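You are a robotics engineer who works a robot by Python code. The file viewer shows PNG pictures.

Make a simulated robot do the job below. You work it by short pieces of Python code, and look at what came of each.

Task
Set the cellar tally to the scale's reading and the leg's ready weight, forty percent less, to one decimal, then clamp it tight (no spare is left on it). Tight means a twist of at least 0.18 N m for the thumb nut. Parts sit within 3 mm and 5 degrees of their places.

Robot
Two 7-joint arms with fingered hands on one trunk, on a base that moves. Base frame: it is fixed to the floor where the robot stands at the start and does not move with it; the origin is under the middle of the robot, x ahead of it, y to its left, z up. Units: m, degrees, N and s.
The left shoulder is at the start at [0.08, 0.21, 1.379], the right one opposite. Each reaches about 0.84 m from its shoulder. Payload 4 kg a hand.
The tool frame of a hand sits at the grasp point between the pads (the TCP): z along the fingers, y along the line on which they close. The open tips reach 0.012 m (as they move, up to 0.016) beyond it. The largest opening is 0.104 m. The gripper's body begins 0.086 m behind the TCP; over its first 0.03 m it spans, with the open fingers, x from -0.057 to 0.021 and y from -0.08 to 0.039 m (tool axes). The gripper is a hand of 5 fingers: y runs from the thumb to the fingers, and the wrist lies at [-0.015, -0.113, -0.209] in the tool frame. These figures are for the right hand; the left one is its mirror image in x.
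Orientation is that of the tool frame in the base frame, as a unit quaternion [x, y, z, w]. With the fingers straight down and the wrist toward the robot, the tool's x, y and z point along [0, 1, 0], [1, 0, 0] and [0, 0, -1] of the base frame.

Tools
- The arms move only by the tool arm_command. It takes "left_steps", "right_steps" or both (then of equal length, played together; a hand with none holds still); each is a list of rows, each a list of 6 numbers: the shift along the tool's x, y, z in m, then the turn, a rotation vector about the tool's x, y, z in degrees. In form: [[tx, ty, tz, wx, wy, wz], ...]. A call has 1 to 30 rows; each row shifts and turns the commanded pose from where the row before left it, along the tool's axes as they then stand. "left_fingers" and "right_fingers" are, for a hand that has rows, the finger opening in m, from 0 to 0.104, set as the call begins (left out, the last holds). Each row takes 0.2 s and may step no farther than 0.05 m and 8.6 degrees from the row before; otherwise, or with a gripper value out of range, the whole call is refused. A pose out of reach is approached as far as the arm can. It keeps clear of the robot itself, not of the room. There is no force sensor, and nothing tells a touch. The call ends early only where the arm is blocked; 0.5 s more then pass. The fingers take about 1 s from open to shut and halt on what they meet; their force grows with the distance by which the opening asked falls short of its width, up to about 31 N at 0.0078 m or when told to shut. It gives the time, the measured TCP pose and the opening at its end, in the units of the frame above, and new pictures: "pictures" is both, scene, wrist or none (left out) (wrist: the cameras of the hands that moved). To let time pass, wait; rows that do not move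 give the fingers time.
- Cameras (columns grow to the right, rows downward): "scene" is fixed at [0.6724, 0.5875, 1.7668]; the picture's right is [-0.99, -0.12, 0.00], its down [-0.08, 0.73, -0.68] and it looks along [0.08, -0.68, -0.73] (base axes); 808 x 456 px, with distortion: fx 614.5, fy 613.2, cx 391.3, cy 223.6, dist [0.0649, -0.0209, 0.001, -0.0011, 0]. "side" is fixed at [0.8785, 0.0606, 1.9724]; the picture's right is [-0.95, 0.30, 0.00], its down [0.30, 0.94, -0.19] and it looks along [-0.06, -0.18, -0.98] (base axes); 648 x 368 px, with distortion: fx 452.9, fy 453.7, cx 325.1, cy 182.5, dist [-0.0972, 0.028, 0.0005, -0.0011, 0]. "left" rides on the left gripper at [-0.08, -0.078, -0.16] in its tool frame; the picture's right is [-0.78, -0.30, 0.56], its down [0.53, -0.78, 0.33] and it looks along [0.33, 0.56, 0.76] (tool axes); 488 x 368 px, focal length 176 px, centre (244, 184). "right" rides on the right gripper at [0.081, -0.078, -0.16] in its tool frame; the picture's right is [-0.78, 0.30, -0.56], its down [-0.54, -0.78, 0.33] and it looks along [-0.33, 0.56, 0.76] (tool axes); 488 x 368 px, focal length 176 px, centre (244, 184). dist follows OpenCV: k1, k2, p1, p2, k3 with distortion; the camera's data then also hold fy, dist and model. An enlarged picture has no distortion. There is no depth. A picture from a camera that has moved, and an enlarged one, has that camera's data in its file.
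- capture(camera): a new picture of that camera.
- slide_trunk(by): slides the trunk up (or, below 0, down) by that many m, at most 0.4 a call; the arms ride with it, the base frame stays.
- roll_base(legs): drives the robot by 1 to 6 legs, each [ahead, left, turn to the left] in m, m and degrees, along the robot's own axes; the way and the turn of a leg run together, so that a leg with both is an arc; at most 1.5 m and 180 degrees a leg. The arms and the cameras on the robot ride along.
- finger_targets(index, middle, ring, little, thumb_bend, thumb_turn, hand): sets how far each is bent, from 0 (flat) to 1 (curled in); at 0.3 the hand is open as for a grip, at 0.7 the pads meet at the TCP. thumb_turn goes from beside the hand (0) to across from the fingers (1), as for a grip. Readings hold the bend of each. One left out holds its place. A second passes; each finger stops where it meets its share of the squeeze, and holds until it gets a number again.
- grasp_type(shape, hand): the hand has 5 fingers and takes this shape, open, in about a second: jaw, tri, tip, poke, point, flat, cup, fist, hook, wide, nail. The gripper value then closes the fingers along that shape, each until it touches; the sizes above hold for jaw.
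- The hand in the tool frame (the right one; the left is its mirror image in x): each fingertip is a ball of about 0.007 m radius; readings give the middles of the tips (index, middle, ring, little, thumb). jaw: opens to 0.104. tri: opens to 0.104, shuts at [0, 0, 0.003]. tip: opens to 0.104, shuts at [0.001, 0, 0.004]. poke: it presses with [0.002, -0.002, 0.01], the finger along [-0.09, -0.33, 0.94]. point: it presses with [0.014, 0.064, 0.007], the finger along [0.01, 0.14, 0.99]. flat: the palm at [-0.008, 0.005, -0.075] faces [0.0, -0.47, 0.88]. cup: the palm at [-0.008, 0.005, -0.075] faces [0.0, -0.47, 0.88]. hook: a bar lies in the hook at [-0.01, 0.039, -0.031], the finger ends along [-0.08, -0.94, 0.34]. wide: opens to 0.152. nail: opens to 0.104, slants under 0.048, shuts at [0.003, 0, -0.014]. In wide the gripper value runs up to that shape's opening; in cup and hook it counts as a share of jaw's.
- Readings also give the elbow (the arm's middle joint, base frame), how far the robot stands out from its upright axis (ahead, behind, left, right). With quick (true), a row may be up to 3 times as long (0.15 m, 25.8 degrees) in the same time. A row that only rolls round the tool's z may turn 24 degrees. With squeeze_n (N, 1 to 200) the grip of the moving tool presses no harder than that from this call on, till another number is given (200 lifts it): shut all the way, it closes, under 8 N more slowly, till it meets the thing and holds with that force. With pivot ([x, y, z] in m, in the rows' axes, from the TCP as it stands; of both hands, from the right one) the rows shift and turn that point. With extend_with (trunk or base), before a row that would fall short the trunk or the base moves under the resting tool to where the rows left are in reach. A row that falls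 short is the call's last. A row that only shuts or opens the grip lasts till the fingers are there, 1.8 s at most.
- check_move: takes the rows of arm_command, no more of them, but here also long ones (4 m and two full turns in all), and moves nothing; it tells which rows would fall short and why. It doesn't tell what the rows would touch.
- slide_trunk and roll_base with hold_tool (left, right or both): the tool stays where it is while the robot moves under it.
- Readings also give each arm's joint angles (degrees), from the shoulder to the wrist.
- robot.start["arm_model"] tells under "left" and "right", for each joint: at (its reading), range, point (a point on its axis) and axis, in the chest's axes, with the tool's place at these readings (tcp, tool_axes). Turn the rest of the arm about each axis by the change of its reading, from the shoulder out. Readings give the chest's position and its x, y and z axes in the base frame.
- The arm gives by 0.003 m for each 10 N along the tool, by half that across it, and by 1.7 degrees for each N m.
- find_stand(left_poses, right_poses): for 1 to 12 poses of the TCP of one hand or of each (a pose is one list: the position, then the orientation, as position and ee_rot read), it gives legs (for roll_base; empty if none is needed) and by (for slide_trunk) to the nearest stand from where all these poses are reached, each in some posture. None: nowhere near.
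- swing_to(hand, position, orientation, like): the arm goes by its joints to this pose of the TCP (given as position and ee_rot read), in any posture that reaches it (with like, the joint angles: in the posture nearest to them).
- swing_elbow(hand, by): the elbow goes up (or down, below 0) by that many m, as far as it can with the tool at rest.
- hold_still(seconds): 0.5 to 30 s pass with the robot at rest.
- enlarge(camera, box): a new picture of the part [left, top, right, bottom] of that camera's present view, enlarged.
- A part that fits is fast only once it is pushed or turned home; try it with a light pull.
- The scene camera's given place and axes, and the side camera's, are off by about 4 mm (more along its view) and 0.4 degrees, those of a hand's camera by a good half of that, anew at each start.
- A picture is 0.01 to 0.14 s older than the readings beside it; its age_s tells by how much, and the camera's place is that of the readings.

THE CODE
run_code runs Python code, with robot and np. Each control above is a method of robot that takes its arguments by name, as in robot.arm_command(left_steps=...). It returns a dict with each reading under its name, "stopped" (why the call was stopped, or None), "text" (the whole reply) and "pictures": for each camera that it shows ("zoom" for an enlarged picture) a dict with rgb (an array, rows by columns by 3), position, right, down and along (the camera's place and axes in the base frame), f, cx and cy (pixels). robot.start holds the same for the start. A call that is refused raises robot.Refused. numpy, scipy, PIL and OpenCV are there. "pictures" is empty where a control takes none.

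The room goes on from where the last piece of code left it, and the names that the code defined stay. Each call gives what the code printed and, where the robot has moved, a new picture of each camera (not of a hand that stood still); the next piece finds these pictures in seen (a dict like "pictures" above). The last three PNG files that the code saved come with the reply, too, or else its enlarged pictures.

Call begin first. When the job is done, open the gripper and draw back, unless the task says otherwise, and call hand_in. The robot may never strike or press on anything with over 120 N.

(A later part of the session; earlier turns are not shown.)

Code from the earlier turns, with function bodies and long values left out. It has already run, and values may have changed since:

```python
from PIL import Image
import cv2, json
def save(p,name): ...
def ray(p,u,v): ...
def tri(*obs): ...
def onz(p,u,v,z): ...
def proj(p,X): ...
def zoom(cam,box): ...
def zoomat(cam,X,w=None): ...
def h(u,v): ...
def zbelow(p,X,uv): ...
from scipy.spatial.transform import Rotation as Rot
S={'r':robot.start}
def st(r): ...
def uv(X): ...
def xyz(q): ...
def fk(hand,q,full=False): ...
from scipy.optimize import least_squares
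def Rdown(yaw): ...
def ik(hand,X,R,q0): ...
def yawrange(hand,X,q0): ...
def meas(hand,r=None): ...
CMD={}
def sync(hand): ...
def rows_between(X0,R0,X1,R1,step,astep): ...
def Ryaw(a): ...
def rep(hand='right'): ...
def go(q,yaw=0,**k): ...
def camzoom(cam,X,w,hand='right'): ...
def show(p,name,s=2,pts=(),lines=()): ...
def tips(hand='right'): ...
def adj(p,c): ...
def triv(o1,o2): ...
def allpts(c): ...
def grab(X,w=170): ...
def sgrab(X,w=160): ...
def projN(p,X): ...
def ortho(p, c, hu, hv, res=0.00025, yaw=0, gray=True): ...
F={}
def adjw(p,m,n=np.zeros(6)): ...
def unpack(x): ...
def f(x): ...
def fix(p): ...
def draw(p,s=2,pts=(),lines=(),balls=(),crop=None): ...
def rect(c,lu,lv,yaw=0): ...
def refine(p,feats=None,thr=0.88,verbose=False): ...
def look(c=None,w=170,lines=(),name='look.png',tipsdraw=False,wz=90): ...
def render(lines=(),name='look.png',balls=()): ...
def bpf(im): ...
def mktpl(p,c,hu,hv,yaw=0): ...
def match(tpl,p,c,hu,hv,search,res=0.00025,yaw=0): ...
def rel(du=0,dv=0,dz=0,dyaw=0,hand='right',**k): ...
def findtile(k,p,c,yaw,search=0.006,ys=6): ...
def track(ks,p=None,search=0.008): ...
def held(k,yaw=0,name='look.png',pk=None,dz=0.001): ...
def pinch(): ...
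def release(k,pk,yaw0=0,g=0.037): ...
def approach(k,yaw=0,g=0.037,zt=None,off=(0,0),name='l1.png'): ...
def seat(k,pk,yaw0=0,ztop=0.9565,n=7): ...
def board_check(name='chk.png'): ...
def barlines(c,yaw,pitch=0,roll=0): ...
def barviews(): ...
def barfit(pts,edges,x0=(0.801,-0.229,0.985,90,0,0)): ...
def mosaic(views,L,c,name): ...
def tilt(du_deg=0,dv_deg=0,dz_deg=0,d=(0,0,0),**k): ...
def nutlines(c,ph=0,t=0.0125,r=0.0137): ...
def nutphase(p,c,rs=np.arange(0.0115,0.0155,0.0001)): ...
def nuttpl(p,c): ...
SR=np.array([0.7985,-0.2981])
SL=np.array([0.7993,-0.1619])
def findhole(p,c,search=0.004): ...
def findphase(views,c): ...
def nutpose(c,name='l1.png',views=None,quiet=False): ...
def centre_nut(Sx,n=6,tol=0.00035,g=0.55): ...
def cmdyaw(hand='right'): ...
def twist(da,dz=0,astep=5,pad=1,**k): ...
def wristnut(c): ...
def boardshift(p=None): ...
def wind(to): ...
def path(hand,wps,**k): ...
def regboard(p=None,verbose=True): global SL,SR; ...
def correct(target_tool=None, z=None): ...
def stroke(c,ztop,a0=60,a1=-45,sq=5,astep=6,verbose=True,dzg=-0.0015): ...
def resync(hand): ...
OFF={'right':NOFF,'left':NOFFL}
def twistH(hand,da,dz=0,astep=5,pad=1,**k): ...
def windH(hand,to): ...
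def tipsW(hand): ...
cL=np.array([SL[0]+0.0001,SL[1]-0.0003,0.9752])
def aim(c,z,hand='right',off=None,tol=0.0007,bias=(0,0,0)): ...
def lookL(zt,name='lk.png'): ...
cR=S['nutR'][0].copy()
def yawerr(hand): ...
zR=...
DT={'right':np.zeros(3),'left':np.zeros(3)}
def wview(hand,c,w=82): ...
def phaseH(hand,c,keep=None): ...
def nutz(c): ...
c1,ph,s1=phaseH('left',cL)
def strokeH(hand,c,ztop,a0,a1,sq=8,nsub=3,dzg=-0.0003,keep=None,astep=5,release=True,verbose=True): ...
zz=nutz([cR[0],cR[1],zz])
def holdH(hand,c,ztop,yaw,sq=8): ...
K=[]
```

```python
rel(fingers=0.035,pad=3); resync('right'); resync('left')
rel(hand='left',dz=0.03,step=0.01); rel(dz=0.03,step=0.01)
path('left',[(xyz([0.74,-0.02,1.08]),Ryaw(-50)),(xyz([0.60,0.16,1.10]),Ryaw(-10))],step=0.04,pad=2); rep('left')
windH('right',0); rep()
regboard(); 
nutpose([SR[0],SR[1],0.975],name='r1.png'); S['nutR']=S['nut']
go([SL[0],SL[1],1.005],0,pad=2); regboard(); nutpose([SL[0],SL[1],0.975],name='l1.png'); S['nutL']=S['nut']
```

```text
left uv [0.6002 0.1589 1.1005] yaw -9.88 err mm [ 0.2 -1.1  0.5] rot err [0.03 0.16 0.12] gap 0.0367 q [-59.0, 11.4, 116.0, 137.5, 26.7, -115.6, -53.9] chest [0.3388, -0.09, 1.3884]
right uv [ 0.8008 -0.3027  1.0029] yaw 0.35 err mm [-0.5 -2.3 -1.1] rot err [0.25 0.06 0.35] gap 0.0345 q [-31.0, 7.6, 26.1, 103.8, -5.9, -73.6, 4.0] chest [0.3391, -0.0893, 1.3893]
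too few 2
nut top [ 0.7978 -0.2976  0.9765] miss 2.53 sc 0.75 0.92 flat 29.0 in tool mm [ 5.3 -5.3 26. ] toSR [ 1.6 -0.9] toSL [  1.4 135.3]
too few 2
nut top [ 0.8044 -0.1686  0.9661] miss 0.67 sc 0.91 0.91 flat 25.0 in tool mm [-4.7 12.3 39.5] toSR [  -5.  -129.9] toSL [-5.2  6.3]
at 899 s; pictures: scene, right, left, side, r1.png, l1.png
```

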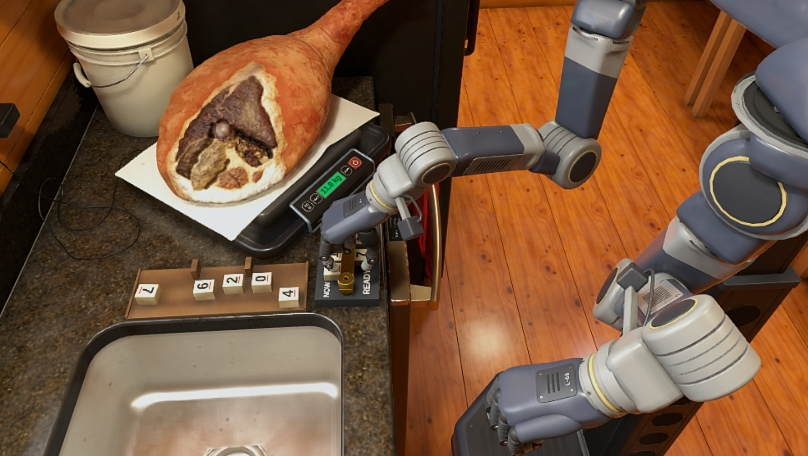

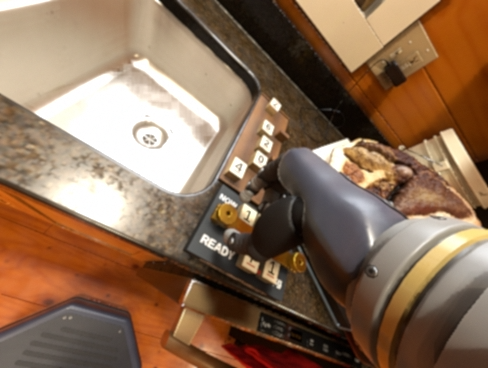

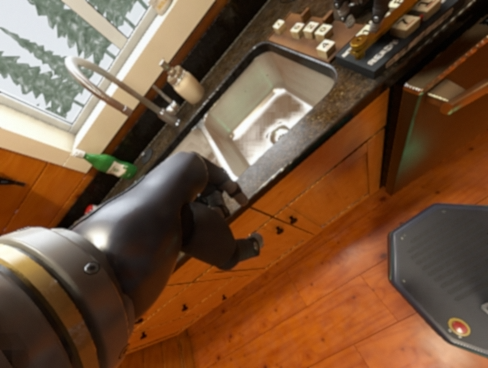

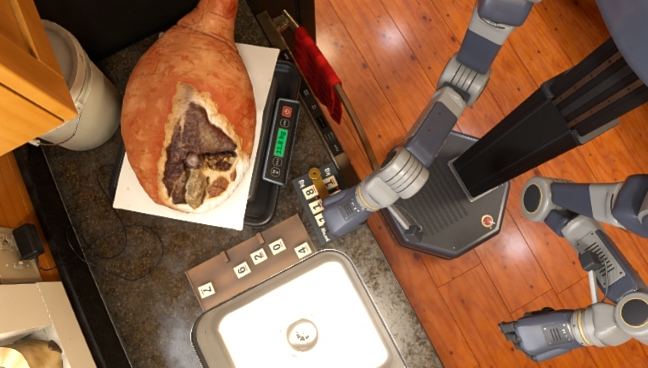

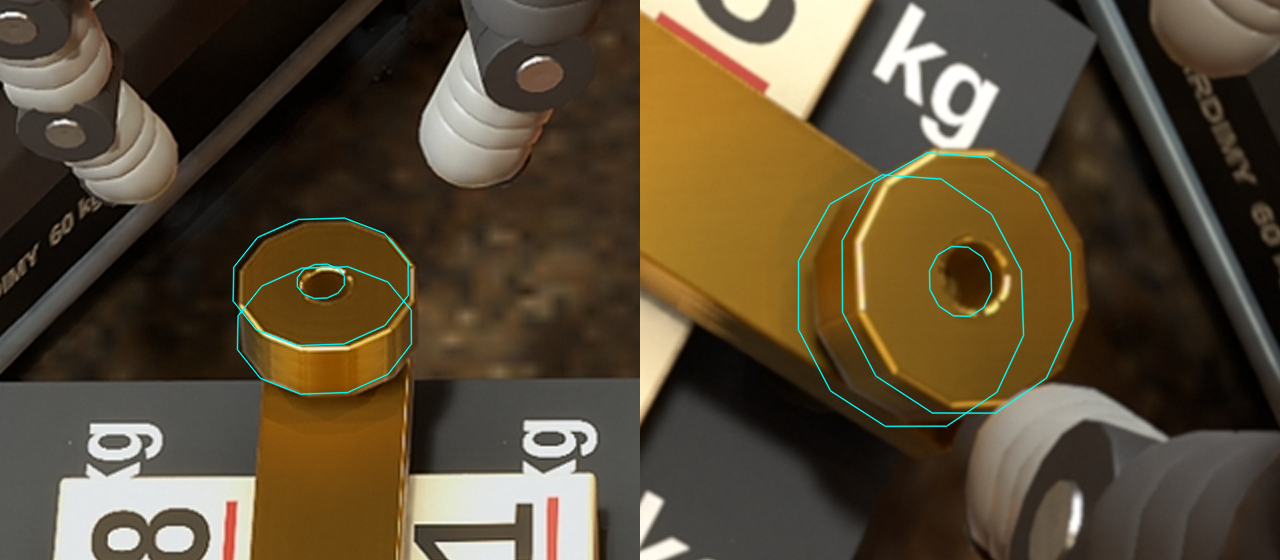

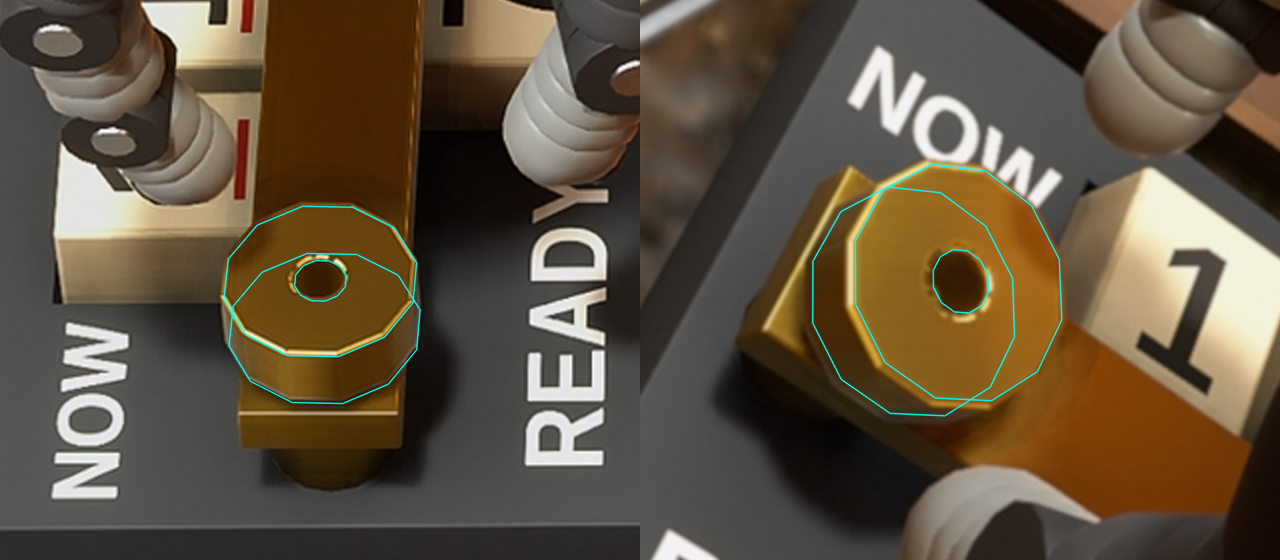

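```python
go([0.70,-0.25,1.03],0,pad=2)
BK=['NO','W','RE','DY','kg1','kg2','1a','1b','8','7near','1c']
def setboard(r_,l_):
    global SR,SL
    a0=(SR+SL)/2; b0=(r_+l_)/2; d0=SL-SR; d1=l_-r_; ang=np.arctan2(d1[1],d1[0])-np.arctan2(d0[1],d0[0]); R2=np.array([[np.cos(ang),-np.sin(ang)],[np.sin(ang),np.cos(ang)]])
    T_=lambda x: R2@(x-a0)+b0
    for k in BK: F[k]['c'][:2]=T_(F[k]['c'][:2]); F[k]['yaw']+=np.degrees(ang)
    SR,SL=T_(SR),T_(SL); S['byaw']+=np.degrees(ang)
def reg2():
    p=fix(sgrab([0.80,-0.235,0.95],170))
    r_,s1=findhole(p,np.r_[SR,0.975],0.009); l_,s2=findhole(p,np.r_[SL,0.975],0.009); print(r_,s1,l_,s2)
    setboard(r_[:2],l_[:2]); regboard(p); regboard(p); return p
p=reg2(); Image.fromarray(draw(p,2)).save('b.png')
print(S['r']['right_elbow'])
```

```text
[ 0.797  -0.2978  0.975 ] 0.7795729637145996 [ 0.8043 -0.162   0.975 ] 0.9290788769721985
board n 9 res mm 0.24 turn -2.72 SR [ 0.7968 -0.2974] SL [ 0.8041 -0.1614]
board n 9 res mm 0.25 turn -2.72 SR [ 0.7968 -0.2974] SL [ 0.8041 -0.1614]
[0.4185, -0.327, 1.0949]
at 901 s; pictures: scene, right, side, b.png
```

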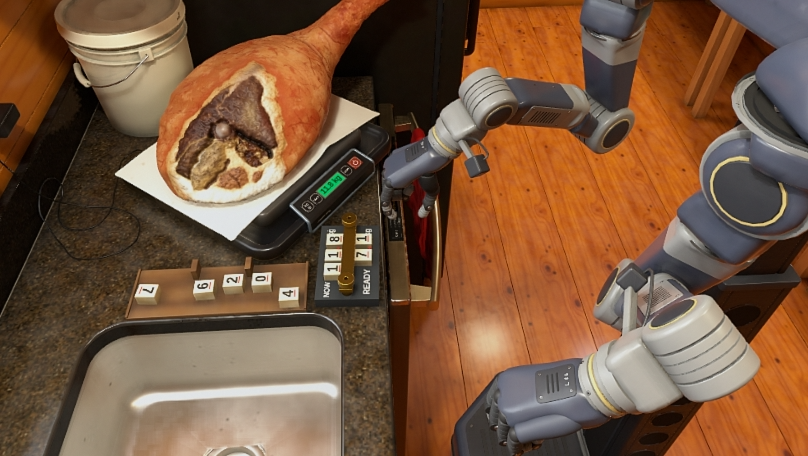

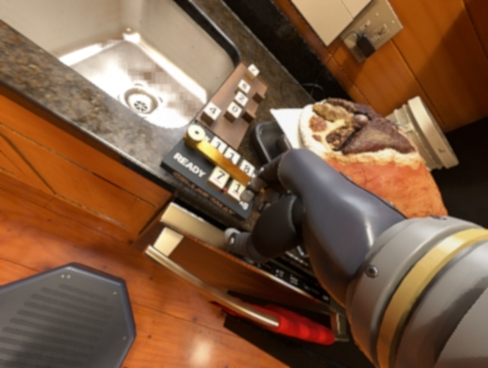

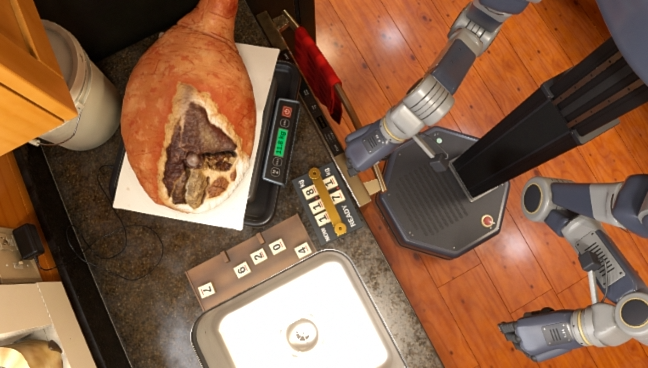

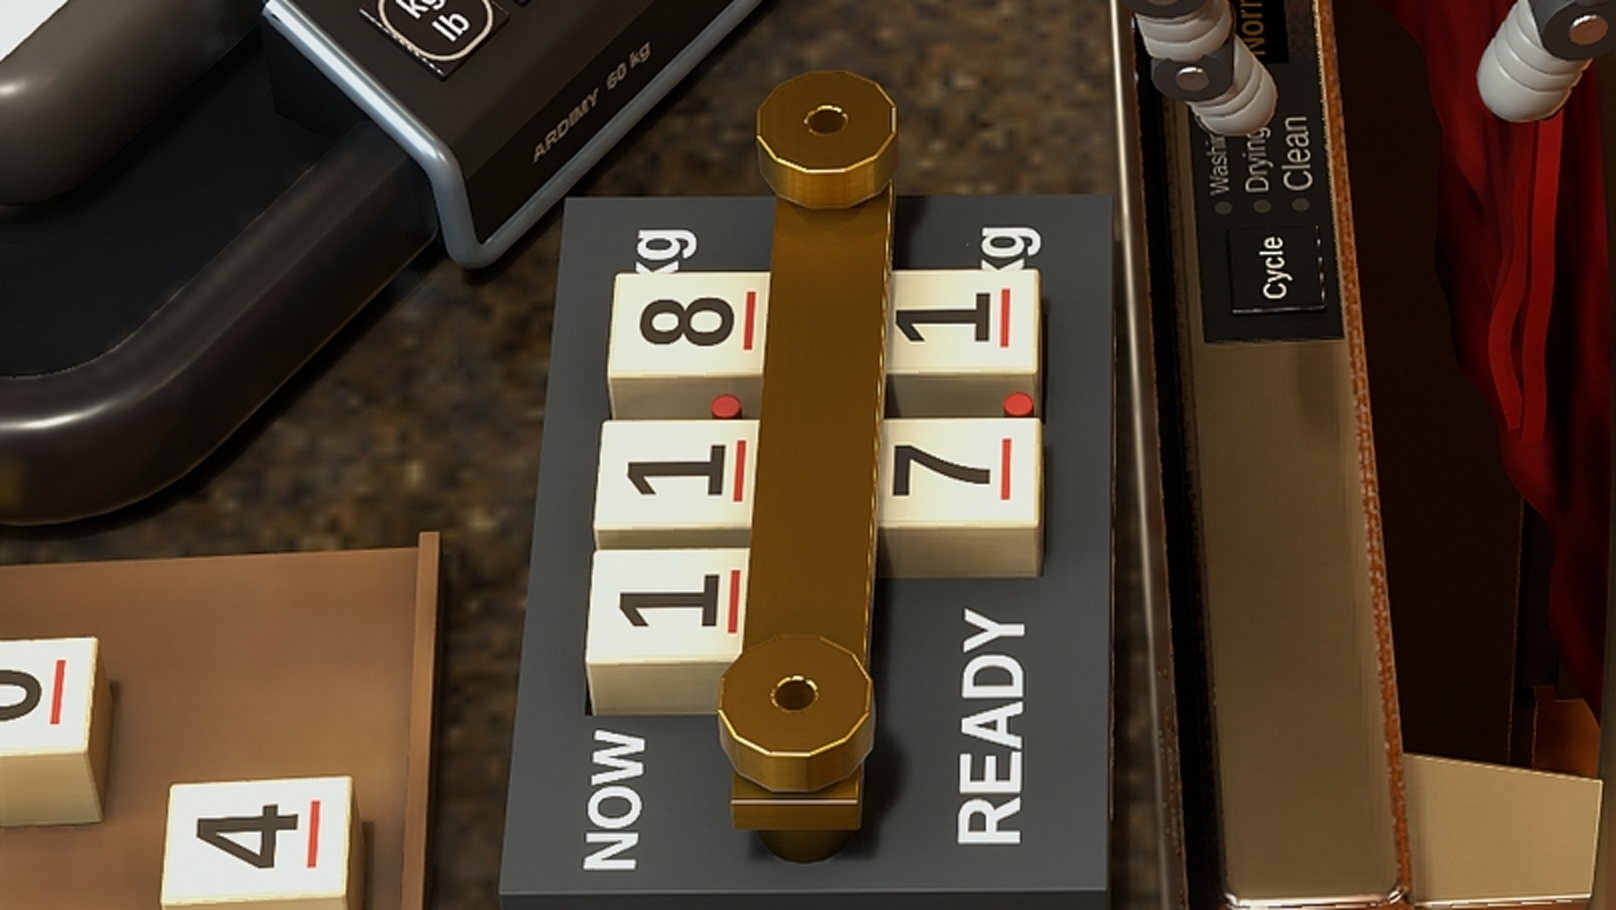

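```python
def Rpitch(yaw,pitch):
    R=Ryaw(yaw); return Rot.from_rotvec(-np.radians(pitch)*R[:,0]).as_matrix()@R
Rp=Rpitch(0,48); print(uv(Rp[:,2]))
wp=[(xyz([0.70,-0.33,1.03]),Rpitch(0,20)),(xyz([0.705,-0.33,0.975]),Rp)]
print(path('right',wp,check=True))
if uv(Rp[:,2])[0]>0.5:
    path('right',wp,step=0.02,astep=5,pad=2); rep(); print(S['r']['right_elbow'])
    pa=fix(grab([SR[0],SR[1],0.962],82)); pb=fix(grab([SL[0],SL[1],0.962],82)); print(uv(pa['position']))
    Image.fromarray(np.hstack([draw(pb,2),draw(pa,2)])).save('low.png')
```

```text
[ 0.7431 -0.     -0.6691]
every row is in reach
right fingertips at the last pose, as now bent (base frame): [[0.771, -0.198, 0.991], [0.716, -0.217, 1.004], [0.711, -0.234, 1.007], [0.708, -0.246, 1.011], [0.737, -0.204, 0.954]]
right uv [ 0.7049 -0.3297  0.9746] yaw 0.05 err mm [-0.1  0.3 -0.4] rot err [ 0.08 -0.19  0.15] gap 0.0345 q [24.4, -38.2, -8.3, 97.4, -37.1, 29.1, 26.7] chest [0.3375, -0.0898, 1.3897]
[0.2557, -0.2376, 1.1639]
[ 0.5301 -0.2523  1.0239]
at 904 s; pictures: scene, right, side, low.png
```

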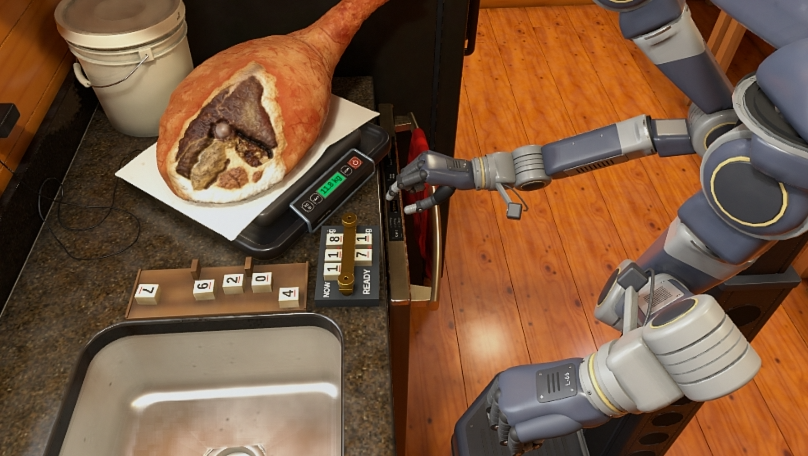

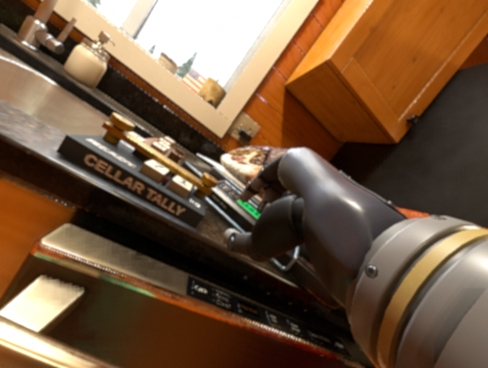

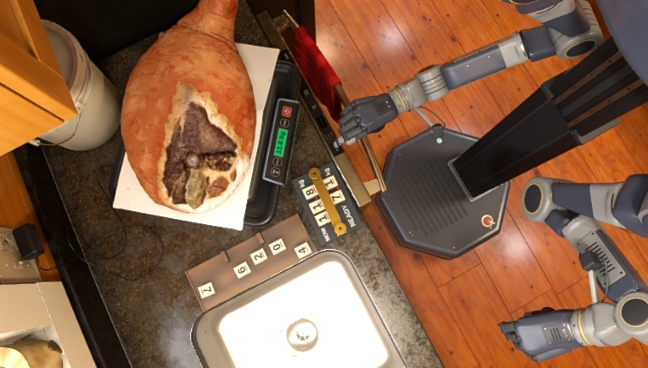

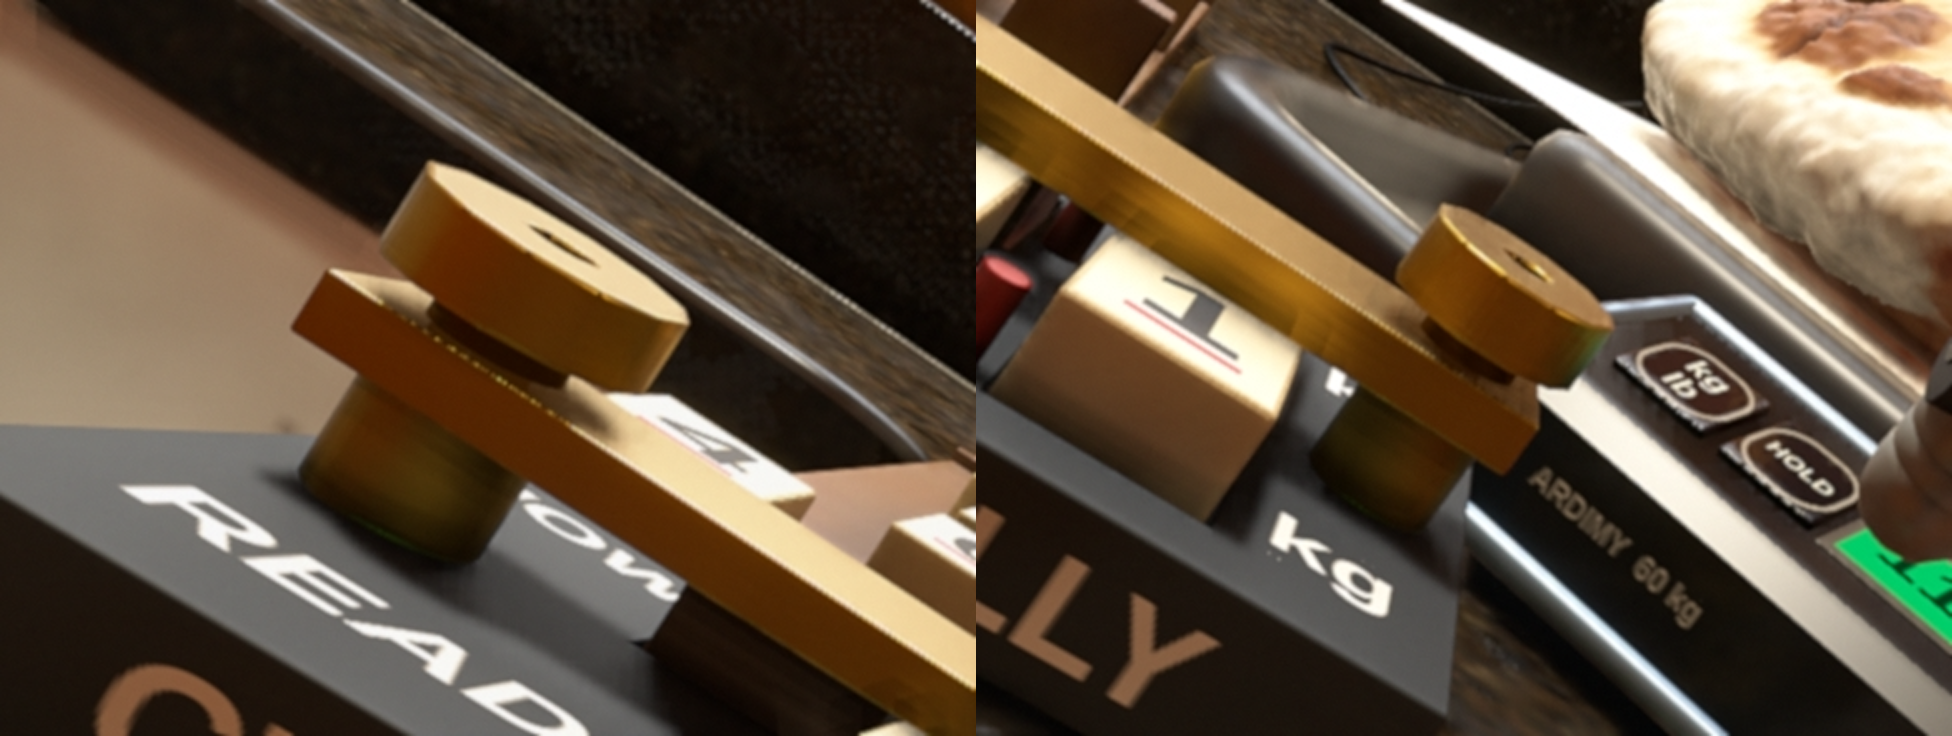

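```python
path('right',[(xyz([0.70,-0.33,1.03]),Rpitch(0,20)),(xyz([0.74,-0.31,1.03]),Ryaw(10)),(xyz([SR[0],SR[1],1.005]),Ryaw(20))],step=0.02,astep=5,pad=2); rep()
nutpose([SR[0],SR[1],0.975],name='r1.png'); S['nutR']=S['nut']; cR=S['nut'][0].copy()
cL=np.array([SL[0]+0.0001,SL[1]-0.0003,0.975])
windH('right',52)
path('left',[(xyz([0.74,-0.02,1.08]),Ryaw(-50)),(xyz([cL[0],cL[1],1.005]),Ryaw(-70))],step=0.03,pad=2); rep('left')
aim(cL,0.985,hand='left'); aim(cL,0.9745,hand='left'); aim(cR,0.985); aim(cR,0.9738); rep(); rep('left')
```

```text
right uv [ 0.7961 -0.2977  1.004 ] yaw 20.31 err mm [-0.7 -0.3 -1. ] rot err [0.15 0.18 0.31] gap 0.0345 q [-34.8, 10.3, 38.7, 102.7, 8.7, -76.9, -24.5] chest [0.3389, -0.0873, 1.3882]
nut top [ 0.7969 -0.2977  0.9752] miss 0.0 sc 0.76 0.94 flat 28.5 in tool mm [-0.8  1.8 28.9] toSR [-0.1  0.3] toSL [  7.1 136.3]
left uv [ 0.8036 -0.1624  1.0038] yaw -69.93 err mm [-0.5 -0.7 -1.2] rot err [0.32 0.26 0.07] gap 0.0367 q [-50.6, 35.5, 52.4, 79.3, 6.8, -88.9, -69.3] chest [0.3386, -0.0899, 1.3892]
right uv [ 0.7984 -0.2969  0.9739] yaw 52.26 err mm [0. 0. 0.] rot err [ 0.1  -0.05  0.26] gap 0.0345 q [-25.1, 17.9, 40.6, 89.3, 22.3, -87.6, -65.3] chest [0.3388, -0.0899, 1.3892]
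left uv [ 0.806  -0.1626  0.9742] yaw -69.82 err mm [ 0.2 -0.   0.2] rot err [0.32 0.26 0.18] gap 0.0367 q [-50.0, 33.9, 52.6, 75.4, 8.2, -84.4, -70.9] chest [0.3388, -0.0899, 1.3892]
at 918 s; pictures: scene, right, left, side, r1.png
```

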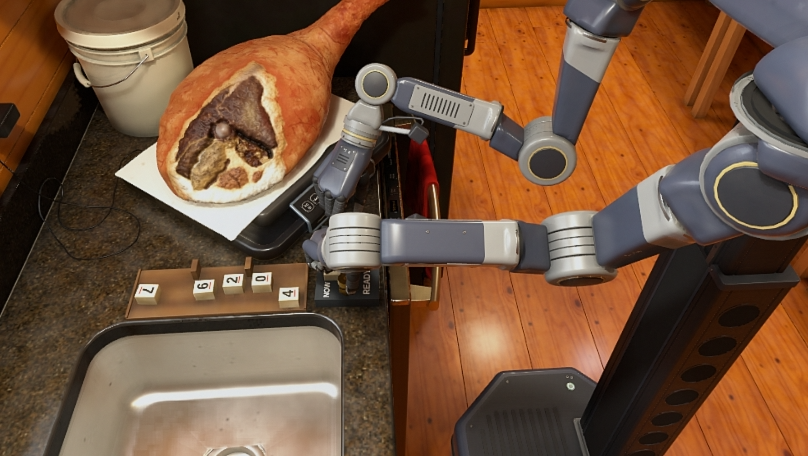

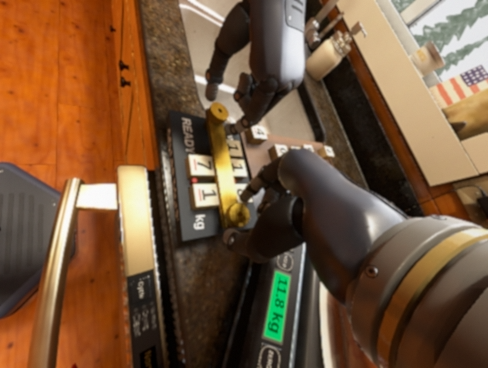

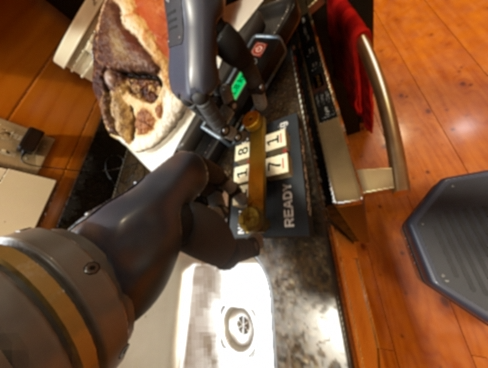

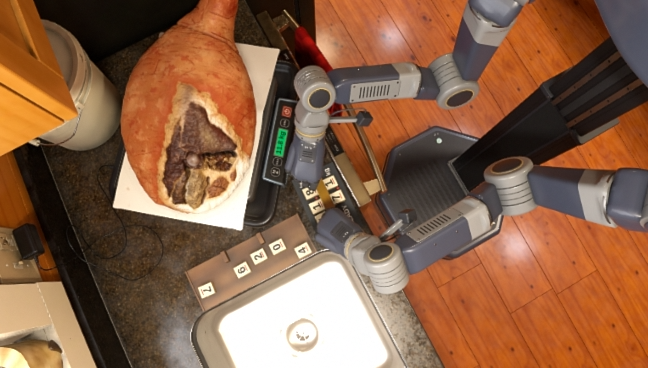

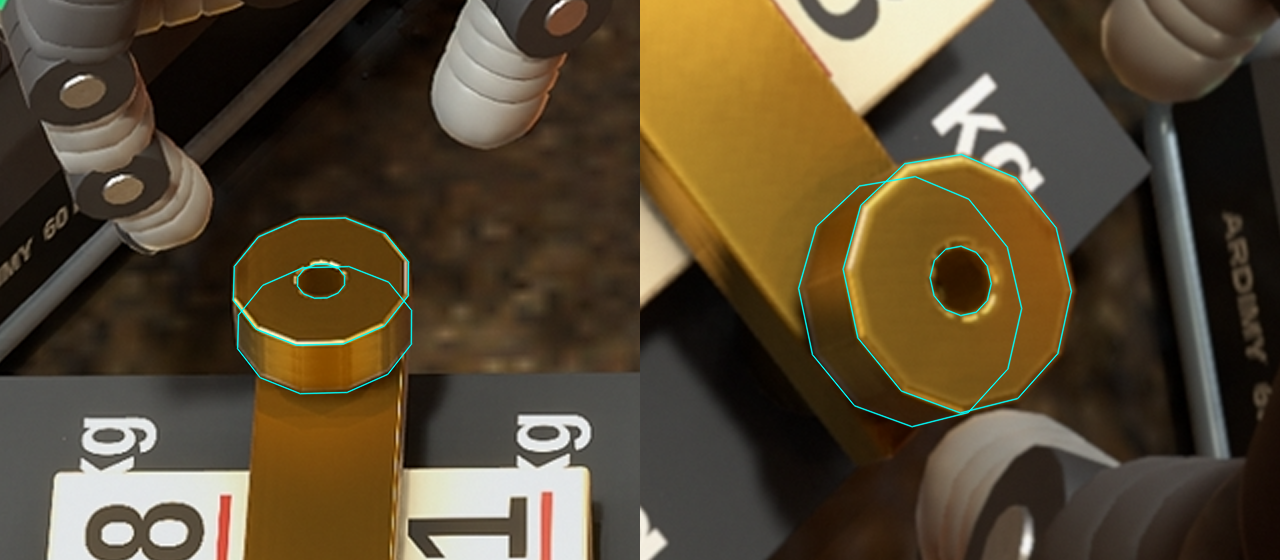

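```python
def cap(hand): return robot.capture(camera=hand)['pictures'][hand]
def camdelta(hand,p0,p1):
    g0=cv2.cvtColor(p0['rgb'],cv2.COLOR_RGB2GRAY); g1=cv2.cvtColor(p1['rgb'],cv2.COLOR_RGB2GRAY)
    g1=np.clip(g1.astype(float)*g0.mean()/g1.mean(),0,255).astype(np.uint8)
    m=np.full(g0.shape,255,np.uint8); poly=np.array([(200,205),(235,150),(290,130),(345,150),(430,205),(488,200),(488,368),(310,368),(280,270),(205,270)])
    if hand=='left': poly[:,0]=488-poly[:,0]
    cv2.fillPoly(m,[poly.astype(np.int32)],0); m[:8]=0;m[-8:]=0;m[:,:8]=0;m[:,-8:]=0
    a=cv2.goodFeaturesToTrack(g0,400,0.01,6,mask=m); b,ok,_=cv2.calcOpticalFlowPyrLK(g0,g1,a,None,winSize=(15,15),maxLevel=2,criteria=(3,50,0.001))
    a=a[ok[:,0]==1,0]; b=b[ok[:,0]==1,0]
    Rc=np.array([p0['right'],p0['down'],p0['along']]).T; o=np.array(p0['position']); f=p0['f']; c0=np.array([p0['cx'],p0['cy']])
    d=(Rc@np.c_[(a-c0)/f,np.ones(len(a))].T).T; P=[];Q=[]
    for di,bi in zip(d,b):
        if di[2]>-0.25*np.linalg.norm(di): continue
        X=o+di*(0.93-o[2])/di[2]; q=uv(X)
        if q[0]>0.735:
            if 0.735<q[0]<0.87 and -0.33<q[1]<0.0: continue
            if q[0]>0.84 and q[1]>-0.13: continue
        else:
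            X=o+di*(0.86-o[2])/di[2]; q=uv(X)
            if not(q[0]>0.63 and q[1]<-0.19):
                if q[0]>0.62: continue
                X=o+di*(0.05-o[2])/di[2]
        P.append(X);Q.append(bi)
    P=np.array(P);Q=np.array(Q); T0=meas(hand)[0]
    def res(x):
        dR=Rot.from_rotvec(np.radians(x[3:])).as_matrix(); o1=T0+dR@(o-T0)+x[:3]/1000; Y=(P-o1)@(dR@Rc); return (Y[:,:2]/Y[:,2:]*f+c0-Q).ravel()
    s=least_squares(res,np.zeros(6),loss='cauchy',f_scale=0.15); return np.r_[uv(s.x[:3]),uv(s.x[3:])].round(3),len(P),round(float(np.median(np.abs(s.fun))),3)
def tighten(hand,c,a0,a1,sq,nsub=6,zg=0.9738,keep=None):
    cc=np.array([c[0],c[1],0.975]); windH(hand,a0); aim(cc,zg,hand=hand,tol=0.0006)
    c2,ph,s2=phaseH(hand,cc); phs=[float(ph)]; ey=[yawerr(hand)]
    rel(hand=hand,fingers=0.0,squeeze=sq,pad=5); g=[S['r'][hand+'_finger_gap']]; d=(a1-a0)/nsub; E=[];H=[];T=[]
    for i in range(nsub+1):
        c2,ph,s2=phaseH(hand,cc,keep); phs.append(float(ph)); ey.append(yawerr(hand))
        X,R=meas(hand); e=uv(X+R@OFF[hand])-cc; e[2]=X[2]-zg; E.append((e*1000).round(1).tolist()); H.append(((c2-cc)[:2]*1000).round(1).tolist())
        t=np.array(S['r'][hand+'_fingertips']); T.append((t[[0,4],0]*1000).round(1).tolist())
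        if i==nsub: break
        corr=np.clip(-0.4*e,-0.0006,0.0006)
        X,R=CMD[hand]; o=OFF[hand]; p0=X+R@o; n=max(1,int(np.ceil(abs(d)/4))); wps=[]
        for j in range(1,n+1):
            Ri=Rot.from_euler('z',d*j/n,degrees=True).as_matrix()@R; wps.append((p0-Ri@o+xyz(corr)*j/n,Ri))
        path(hand,wps,astep=4.1,pad=1); resync(hand); g.append(S['r'][hand+'_finger_gap'])
    p0=cap(hand); rel(hand=hand,fingers=0.035,pad=4); p1=cap(hand); dl=camdelta(hand,p0,p1); c2,ph,s2=phaseH(hand,cc)
    print(hand,'sq',sq,'ph',phs,'->',ph,'\n gap',g,'\n ey',np.round(ey,2),'->',round(yawerr(hand),2),'\n E',E,'\n hole',H,'\n tipx',T,'\n springback',dl,'torque~',round(-dl[0][5]/1.7,3))
    return dl
rel(hand='left',fingers=0.0,squeeze=10,pad=5); print(S['r']['left_finger_gap'])
K=[]; tighten('right',cR,52,12,16,nsub=5,keep=K)
Image.fromarray(np.hstack(K)).save('k.png'); rep('left')
```

```text
0.0212
right sq 16 ph [28.5, 29.0, 29.0, 29.0, 28.5, 26.0, 17.0] -> 18.0 
 gap [0.0189, 0.0184, 0.018, 0.0172, 0.0172, 0.0173] 
 ey [0.26 0.14 0.74 0.47 0.62 0.88 0.96] -> 0.23 
 E [[0.5, 0.8, -0.2], [-0.9, 0.8, 0.6], [-0.6, 1.5, 0.8], [0.5, -0.1, 1.7], [1.7, 0.1, -1.2], [-0.3, -1.3, 0.2]] 
 hole [[1.1, -1.0], [-0.2, 1.1], [0.2, 0.6], [0.9, 1.0], [-0.4, 0.6], [-0.4, -0.2]] 
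 tipx [[-0.1, 0.8], [-0.1, -0.6], [-1.2, -3.2], [2.5, -3.2], [2.5, -2.9], [2.5, -0.5]] 
 springback (array([-0.369, -0.534, -1.097, -0.145,  0.357, -0.587]), 136, 0.156) torque~ 0.345
left uv [ 0.8058 -0.1626  0.9739] yaw -69.82 err mm [ 0.   0.  -0.1] rot err [0.32 0.26 0.18] gap 0.0208 q [-50.0, 33.9, 52.6, 75.3, 8.2, -84.4, -70.9] chest [0.3398, -0.089, 1.389]
at 931 s; pictures: scene, right, left, side, k.png
```

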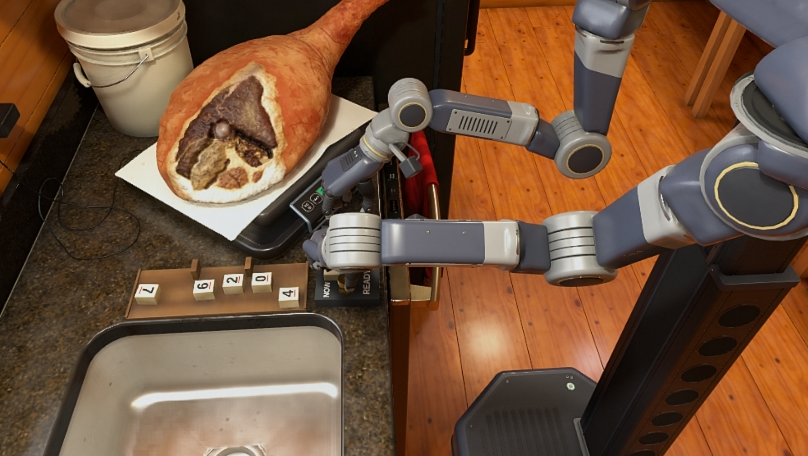

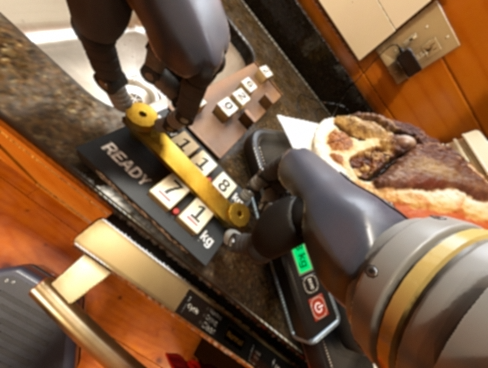

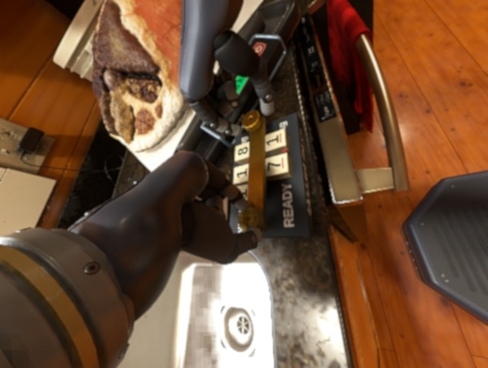

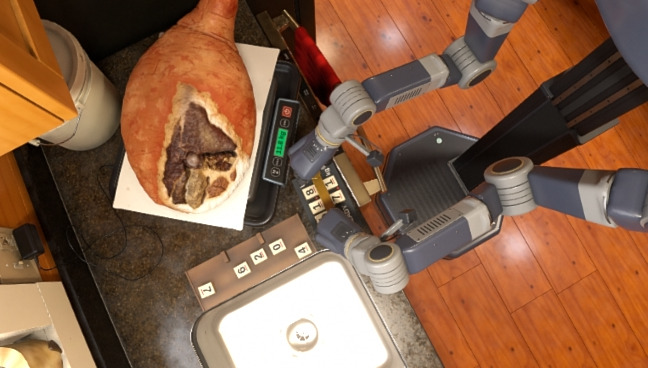

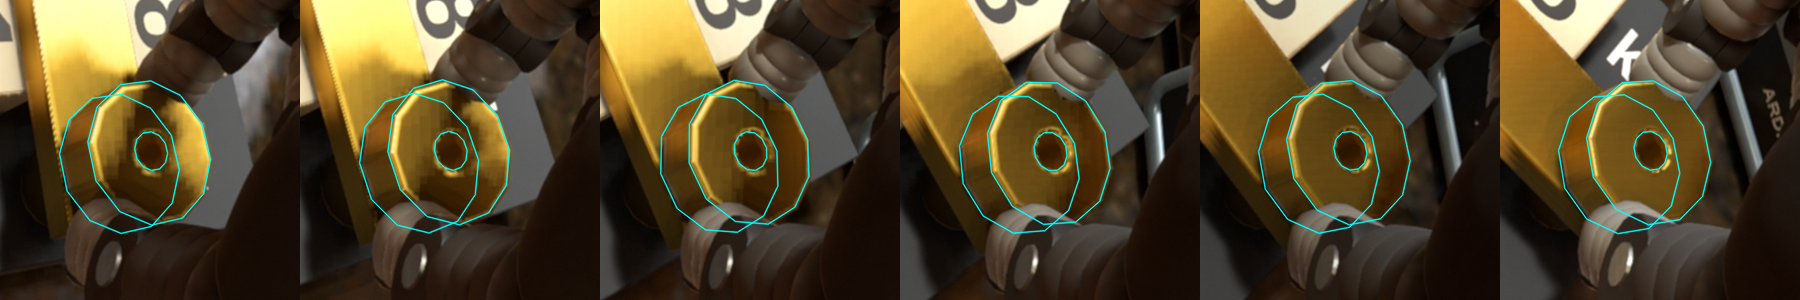

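```python
def holdA(hand,c,yaw,sq=10,zg=0.9745):
    windH(hand,yaw); aim(np.array([c[0],c[1],0.975]),zg,hand=hand,tol=0.0006); rel(hand=hand,fingers=0.0,squeeze=sq,pad=5); print(hand,'holds, gap',S['r'][hand+'_finger_gap'])
rel(hand='left',fingers=0.035,pad=3); resync('left'); resync('right')
holdA('right',cR,68)
K=[]; tighten('left',cL,-14,-54,16,nsub=5,keep=K); tighten('left',cL,-14,-54,16,nsub=5,keep=K)
Image.fromarray(np.vstack([np.hstack(K[:6]),np.hstack(K[6:])])).save('k.png'); rep()
```

```text
right holds, gap 0.0214
left sq 16 ph [24.5, 25.5, 25.0, 23.0, 24.0, 17.0, 7.5] -> 8.0 
 gap [0.0207, 0.0212, 0.0212, 0.0211, 0.0211, 0.0211] 
 ey [-0.09 -0.25  0.03  0.26  0.06  0.21  0.57] -> 0.21 
 E [[-1.5, -1.8, -0.5], [-0.5, 0.2, 0.2], [-0.2, 0.4, 1.0], [-0.5, 0.3, 0.8], [2.4, -0.4, -0.2], [2.0, -0.3, -0.2]] 
 hole [[0.2, 0.7], [-1.0, 0.2], [0.3, 0.1], [0.2, -0.1], [1.2, -0.3], [1.8, 0.5]] 
 tipx [[0.2, 1.1], [0.1, -1.7], [0.1, -3.2], [0.4, -3.3], [0.7, -3.5], [0.1, -2.3]] 
 springback (array([ 0.102, -0.092,  0.621, -0.023,  0.023, -0.302]), 149, 0.114) torque~ 0.178
left sq 16 ph [9.0, 8.5, 7.5, 8.5, 9.0, 8.5, 8.0] -> 7.5 
 gap [0.0224, 0.0233, 0.0233, 0.0221, 0.0221, 0.0221] 
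 ey [ 0.07  0.4  -0.13  0.42 -0.04  0.16  0.32] -> -0.04 
 E [[0.1, -0.1, 0.7], [-1.0, -1.4, 0.2], [-0.2, 0.2, -0.1], [0.1, 0.3, -0.2], [1.7, 1.9, 0.2], [1.2, -1.0, 0.8]] 
 hole [[1.2, 0.7], [1.7, -0.4], [1.3, -0.7], [2.6, 0.2], [2.0, -0.8], [1.4, -0.5]] 
 tipx [[-1.5, -2.1], [-1.5, -2.1], [-1.9, -5.4], [-0.2, -5.4], [-0.4, -2.6], [-0.4, -2.6]] 
 springback (array([-0.195, -0.51 ,  0.325, -0.031,  0.026, -0.338]), 148, 0.078) torque~ 0.199
right uv [ 0.799  -0.2968  0.9738] yaw 68.09 err mm [ 0.1  0.1 -0.1] rot err [ 0.44 -0.13  0.09] gap 0.0204 q [-19.3, 23.9, 38.5, 82.1, 22.8, -96.8, -81.2] chest [0.3402, -0.0898, 1.3888]
at 959 s; pictures: scene, right, left, side, k.png
```

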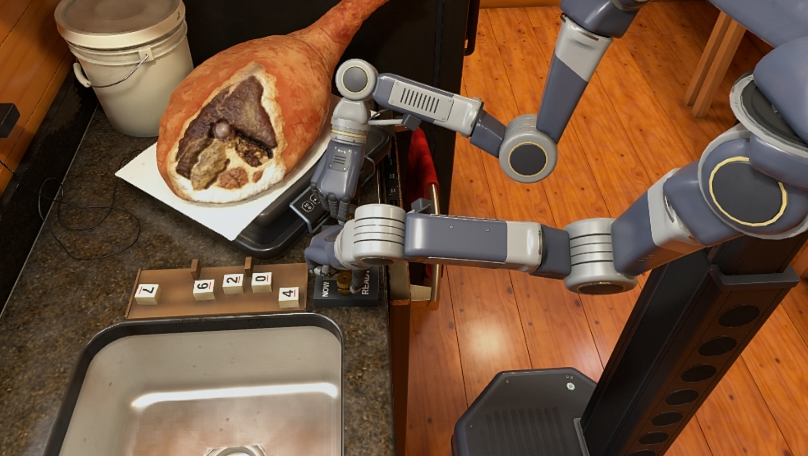

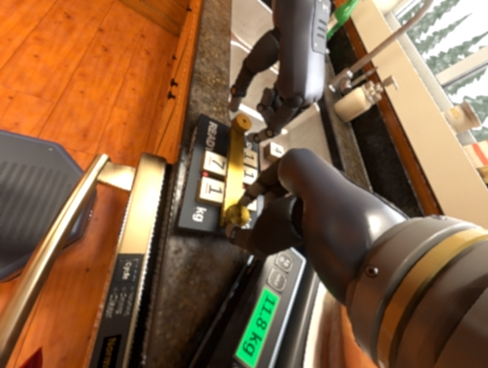

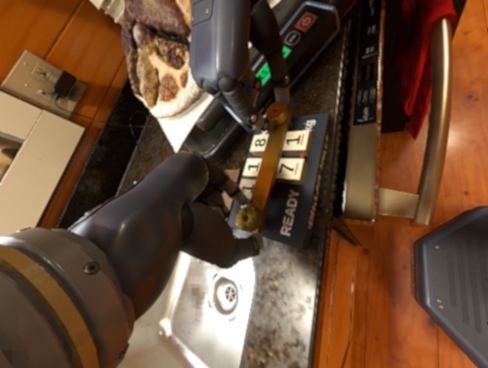

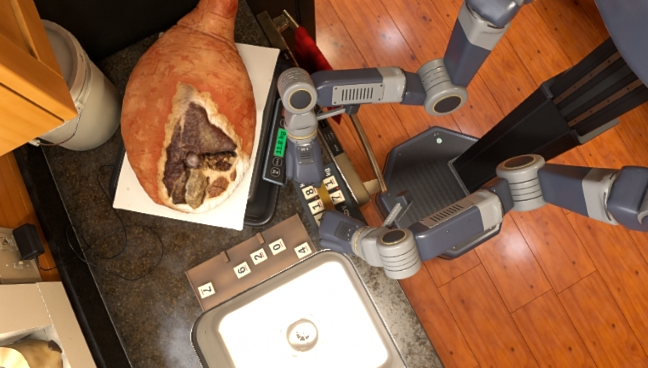

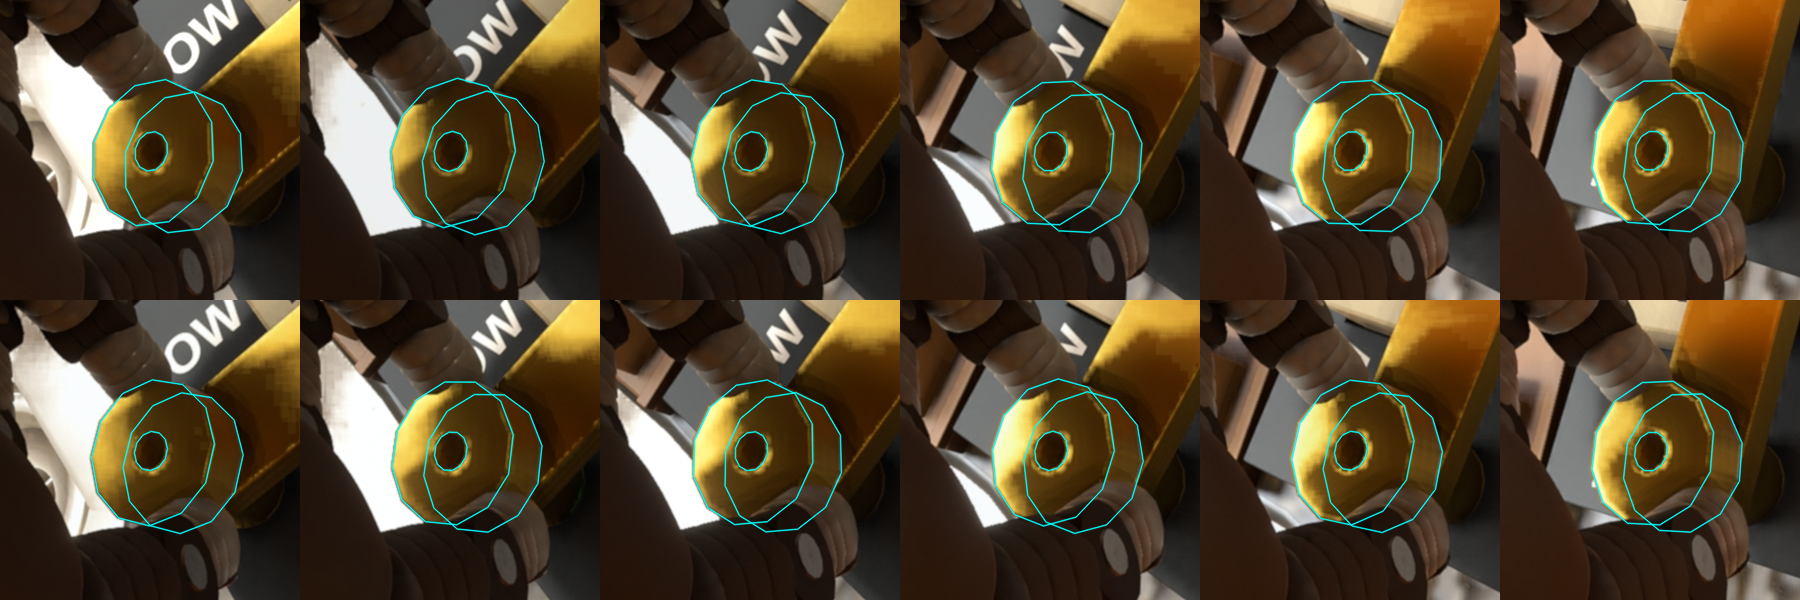

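```python
K=[]; tighten('left',cL,-12,-68,24,nsub=7,keep=K,zg=0.9738)
Image.fromarray(np.vstack([np.hstack(K[:4]),np.hstack(K[4:])])).save('k.png'); rep()
```

```text
left sq 24 ph [9.0, 8.0, 7.5, 7.0, 6.0, 12.5, 22.0, 2.5, 20.0] -> 15.5 
 gap [0.0202, 0.0202, 0.019, 0.019, 0.0189, 0.019, 0.0191, 0.019] 
 ey [-0.31 -0.14  0.39  0.81  0.89  1.03  0.83  1.13  1.15] -> 0.07 
 E [[-0.1, 1.2, 0.9], [-0.4, 1.1, 0.0], [1.8, 3.2, 0.3], [1.5, 5.0, -0.9], [3.1, 3.7, -0.7], [1.6, 1.7, -0.6], [1.5, 2.1, 0.0], [1.3, 1.3, 0.2]] 
 hole [[1.2, -0.9], [2.2, 0.8], [1.4, 0.0], [0.8, -0.6], [3.5, 4.0], [2.5, 1.8], [4.0, 0.3], [2.2, 1.1]] 
 tipx [[-0.6, -1.1], [-0.7, -3.8], [0.6, 2.5], [0.6, -0.1], [0.3, -1.8], [0.3, -1.8], [0.3, -1.8], [0.3, -1.8]] 
 springback (array([-3.631, -6.502, -0.236, -0.242,  0.254, -1.219]), 149, 0.222) torque~ 0.717
right uv [ 0.798  -0.299   0.9743] yaw 68.09 err mm [-0.9 -2.2  0.4] rot err [ 0.33 -0.1   0.09] gap 0.0177 q [-19.2, 23.9, 38.5, 82.1, 22.7, -96.9, -81.3] chest [0.3381, -0.0899, 1.389]
at 972 s; pictures: scene, left, side, k.png
```

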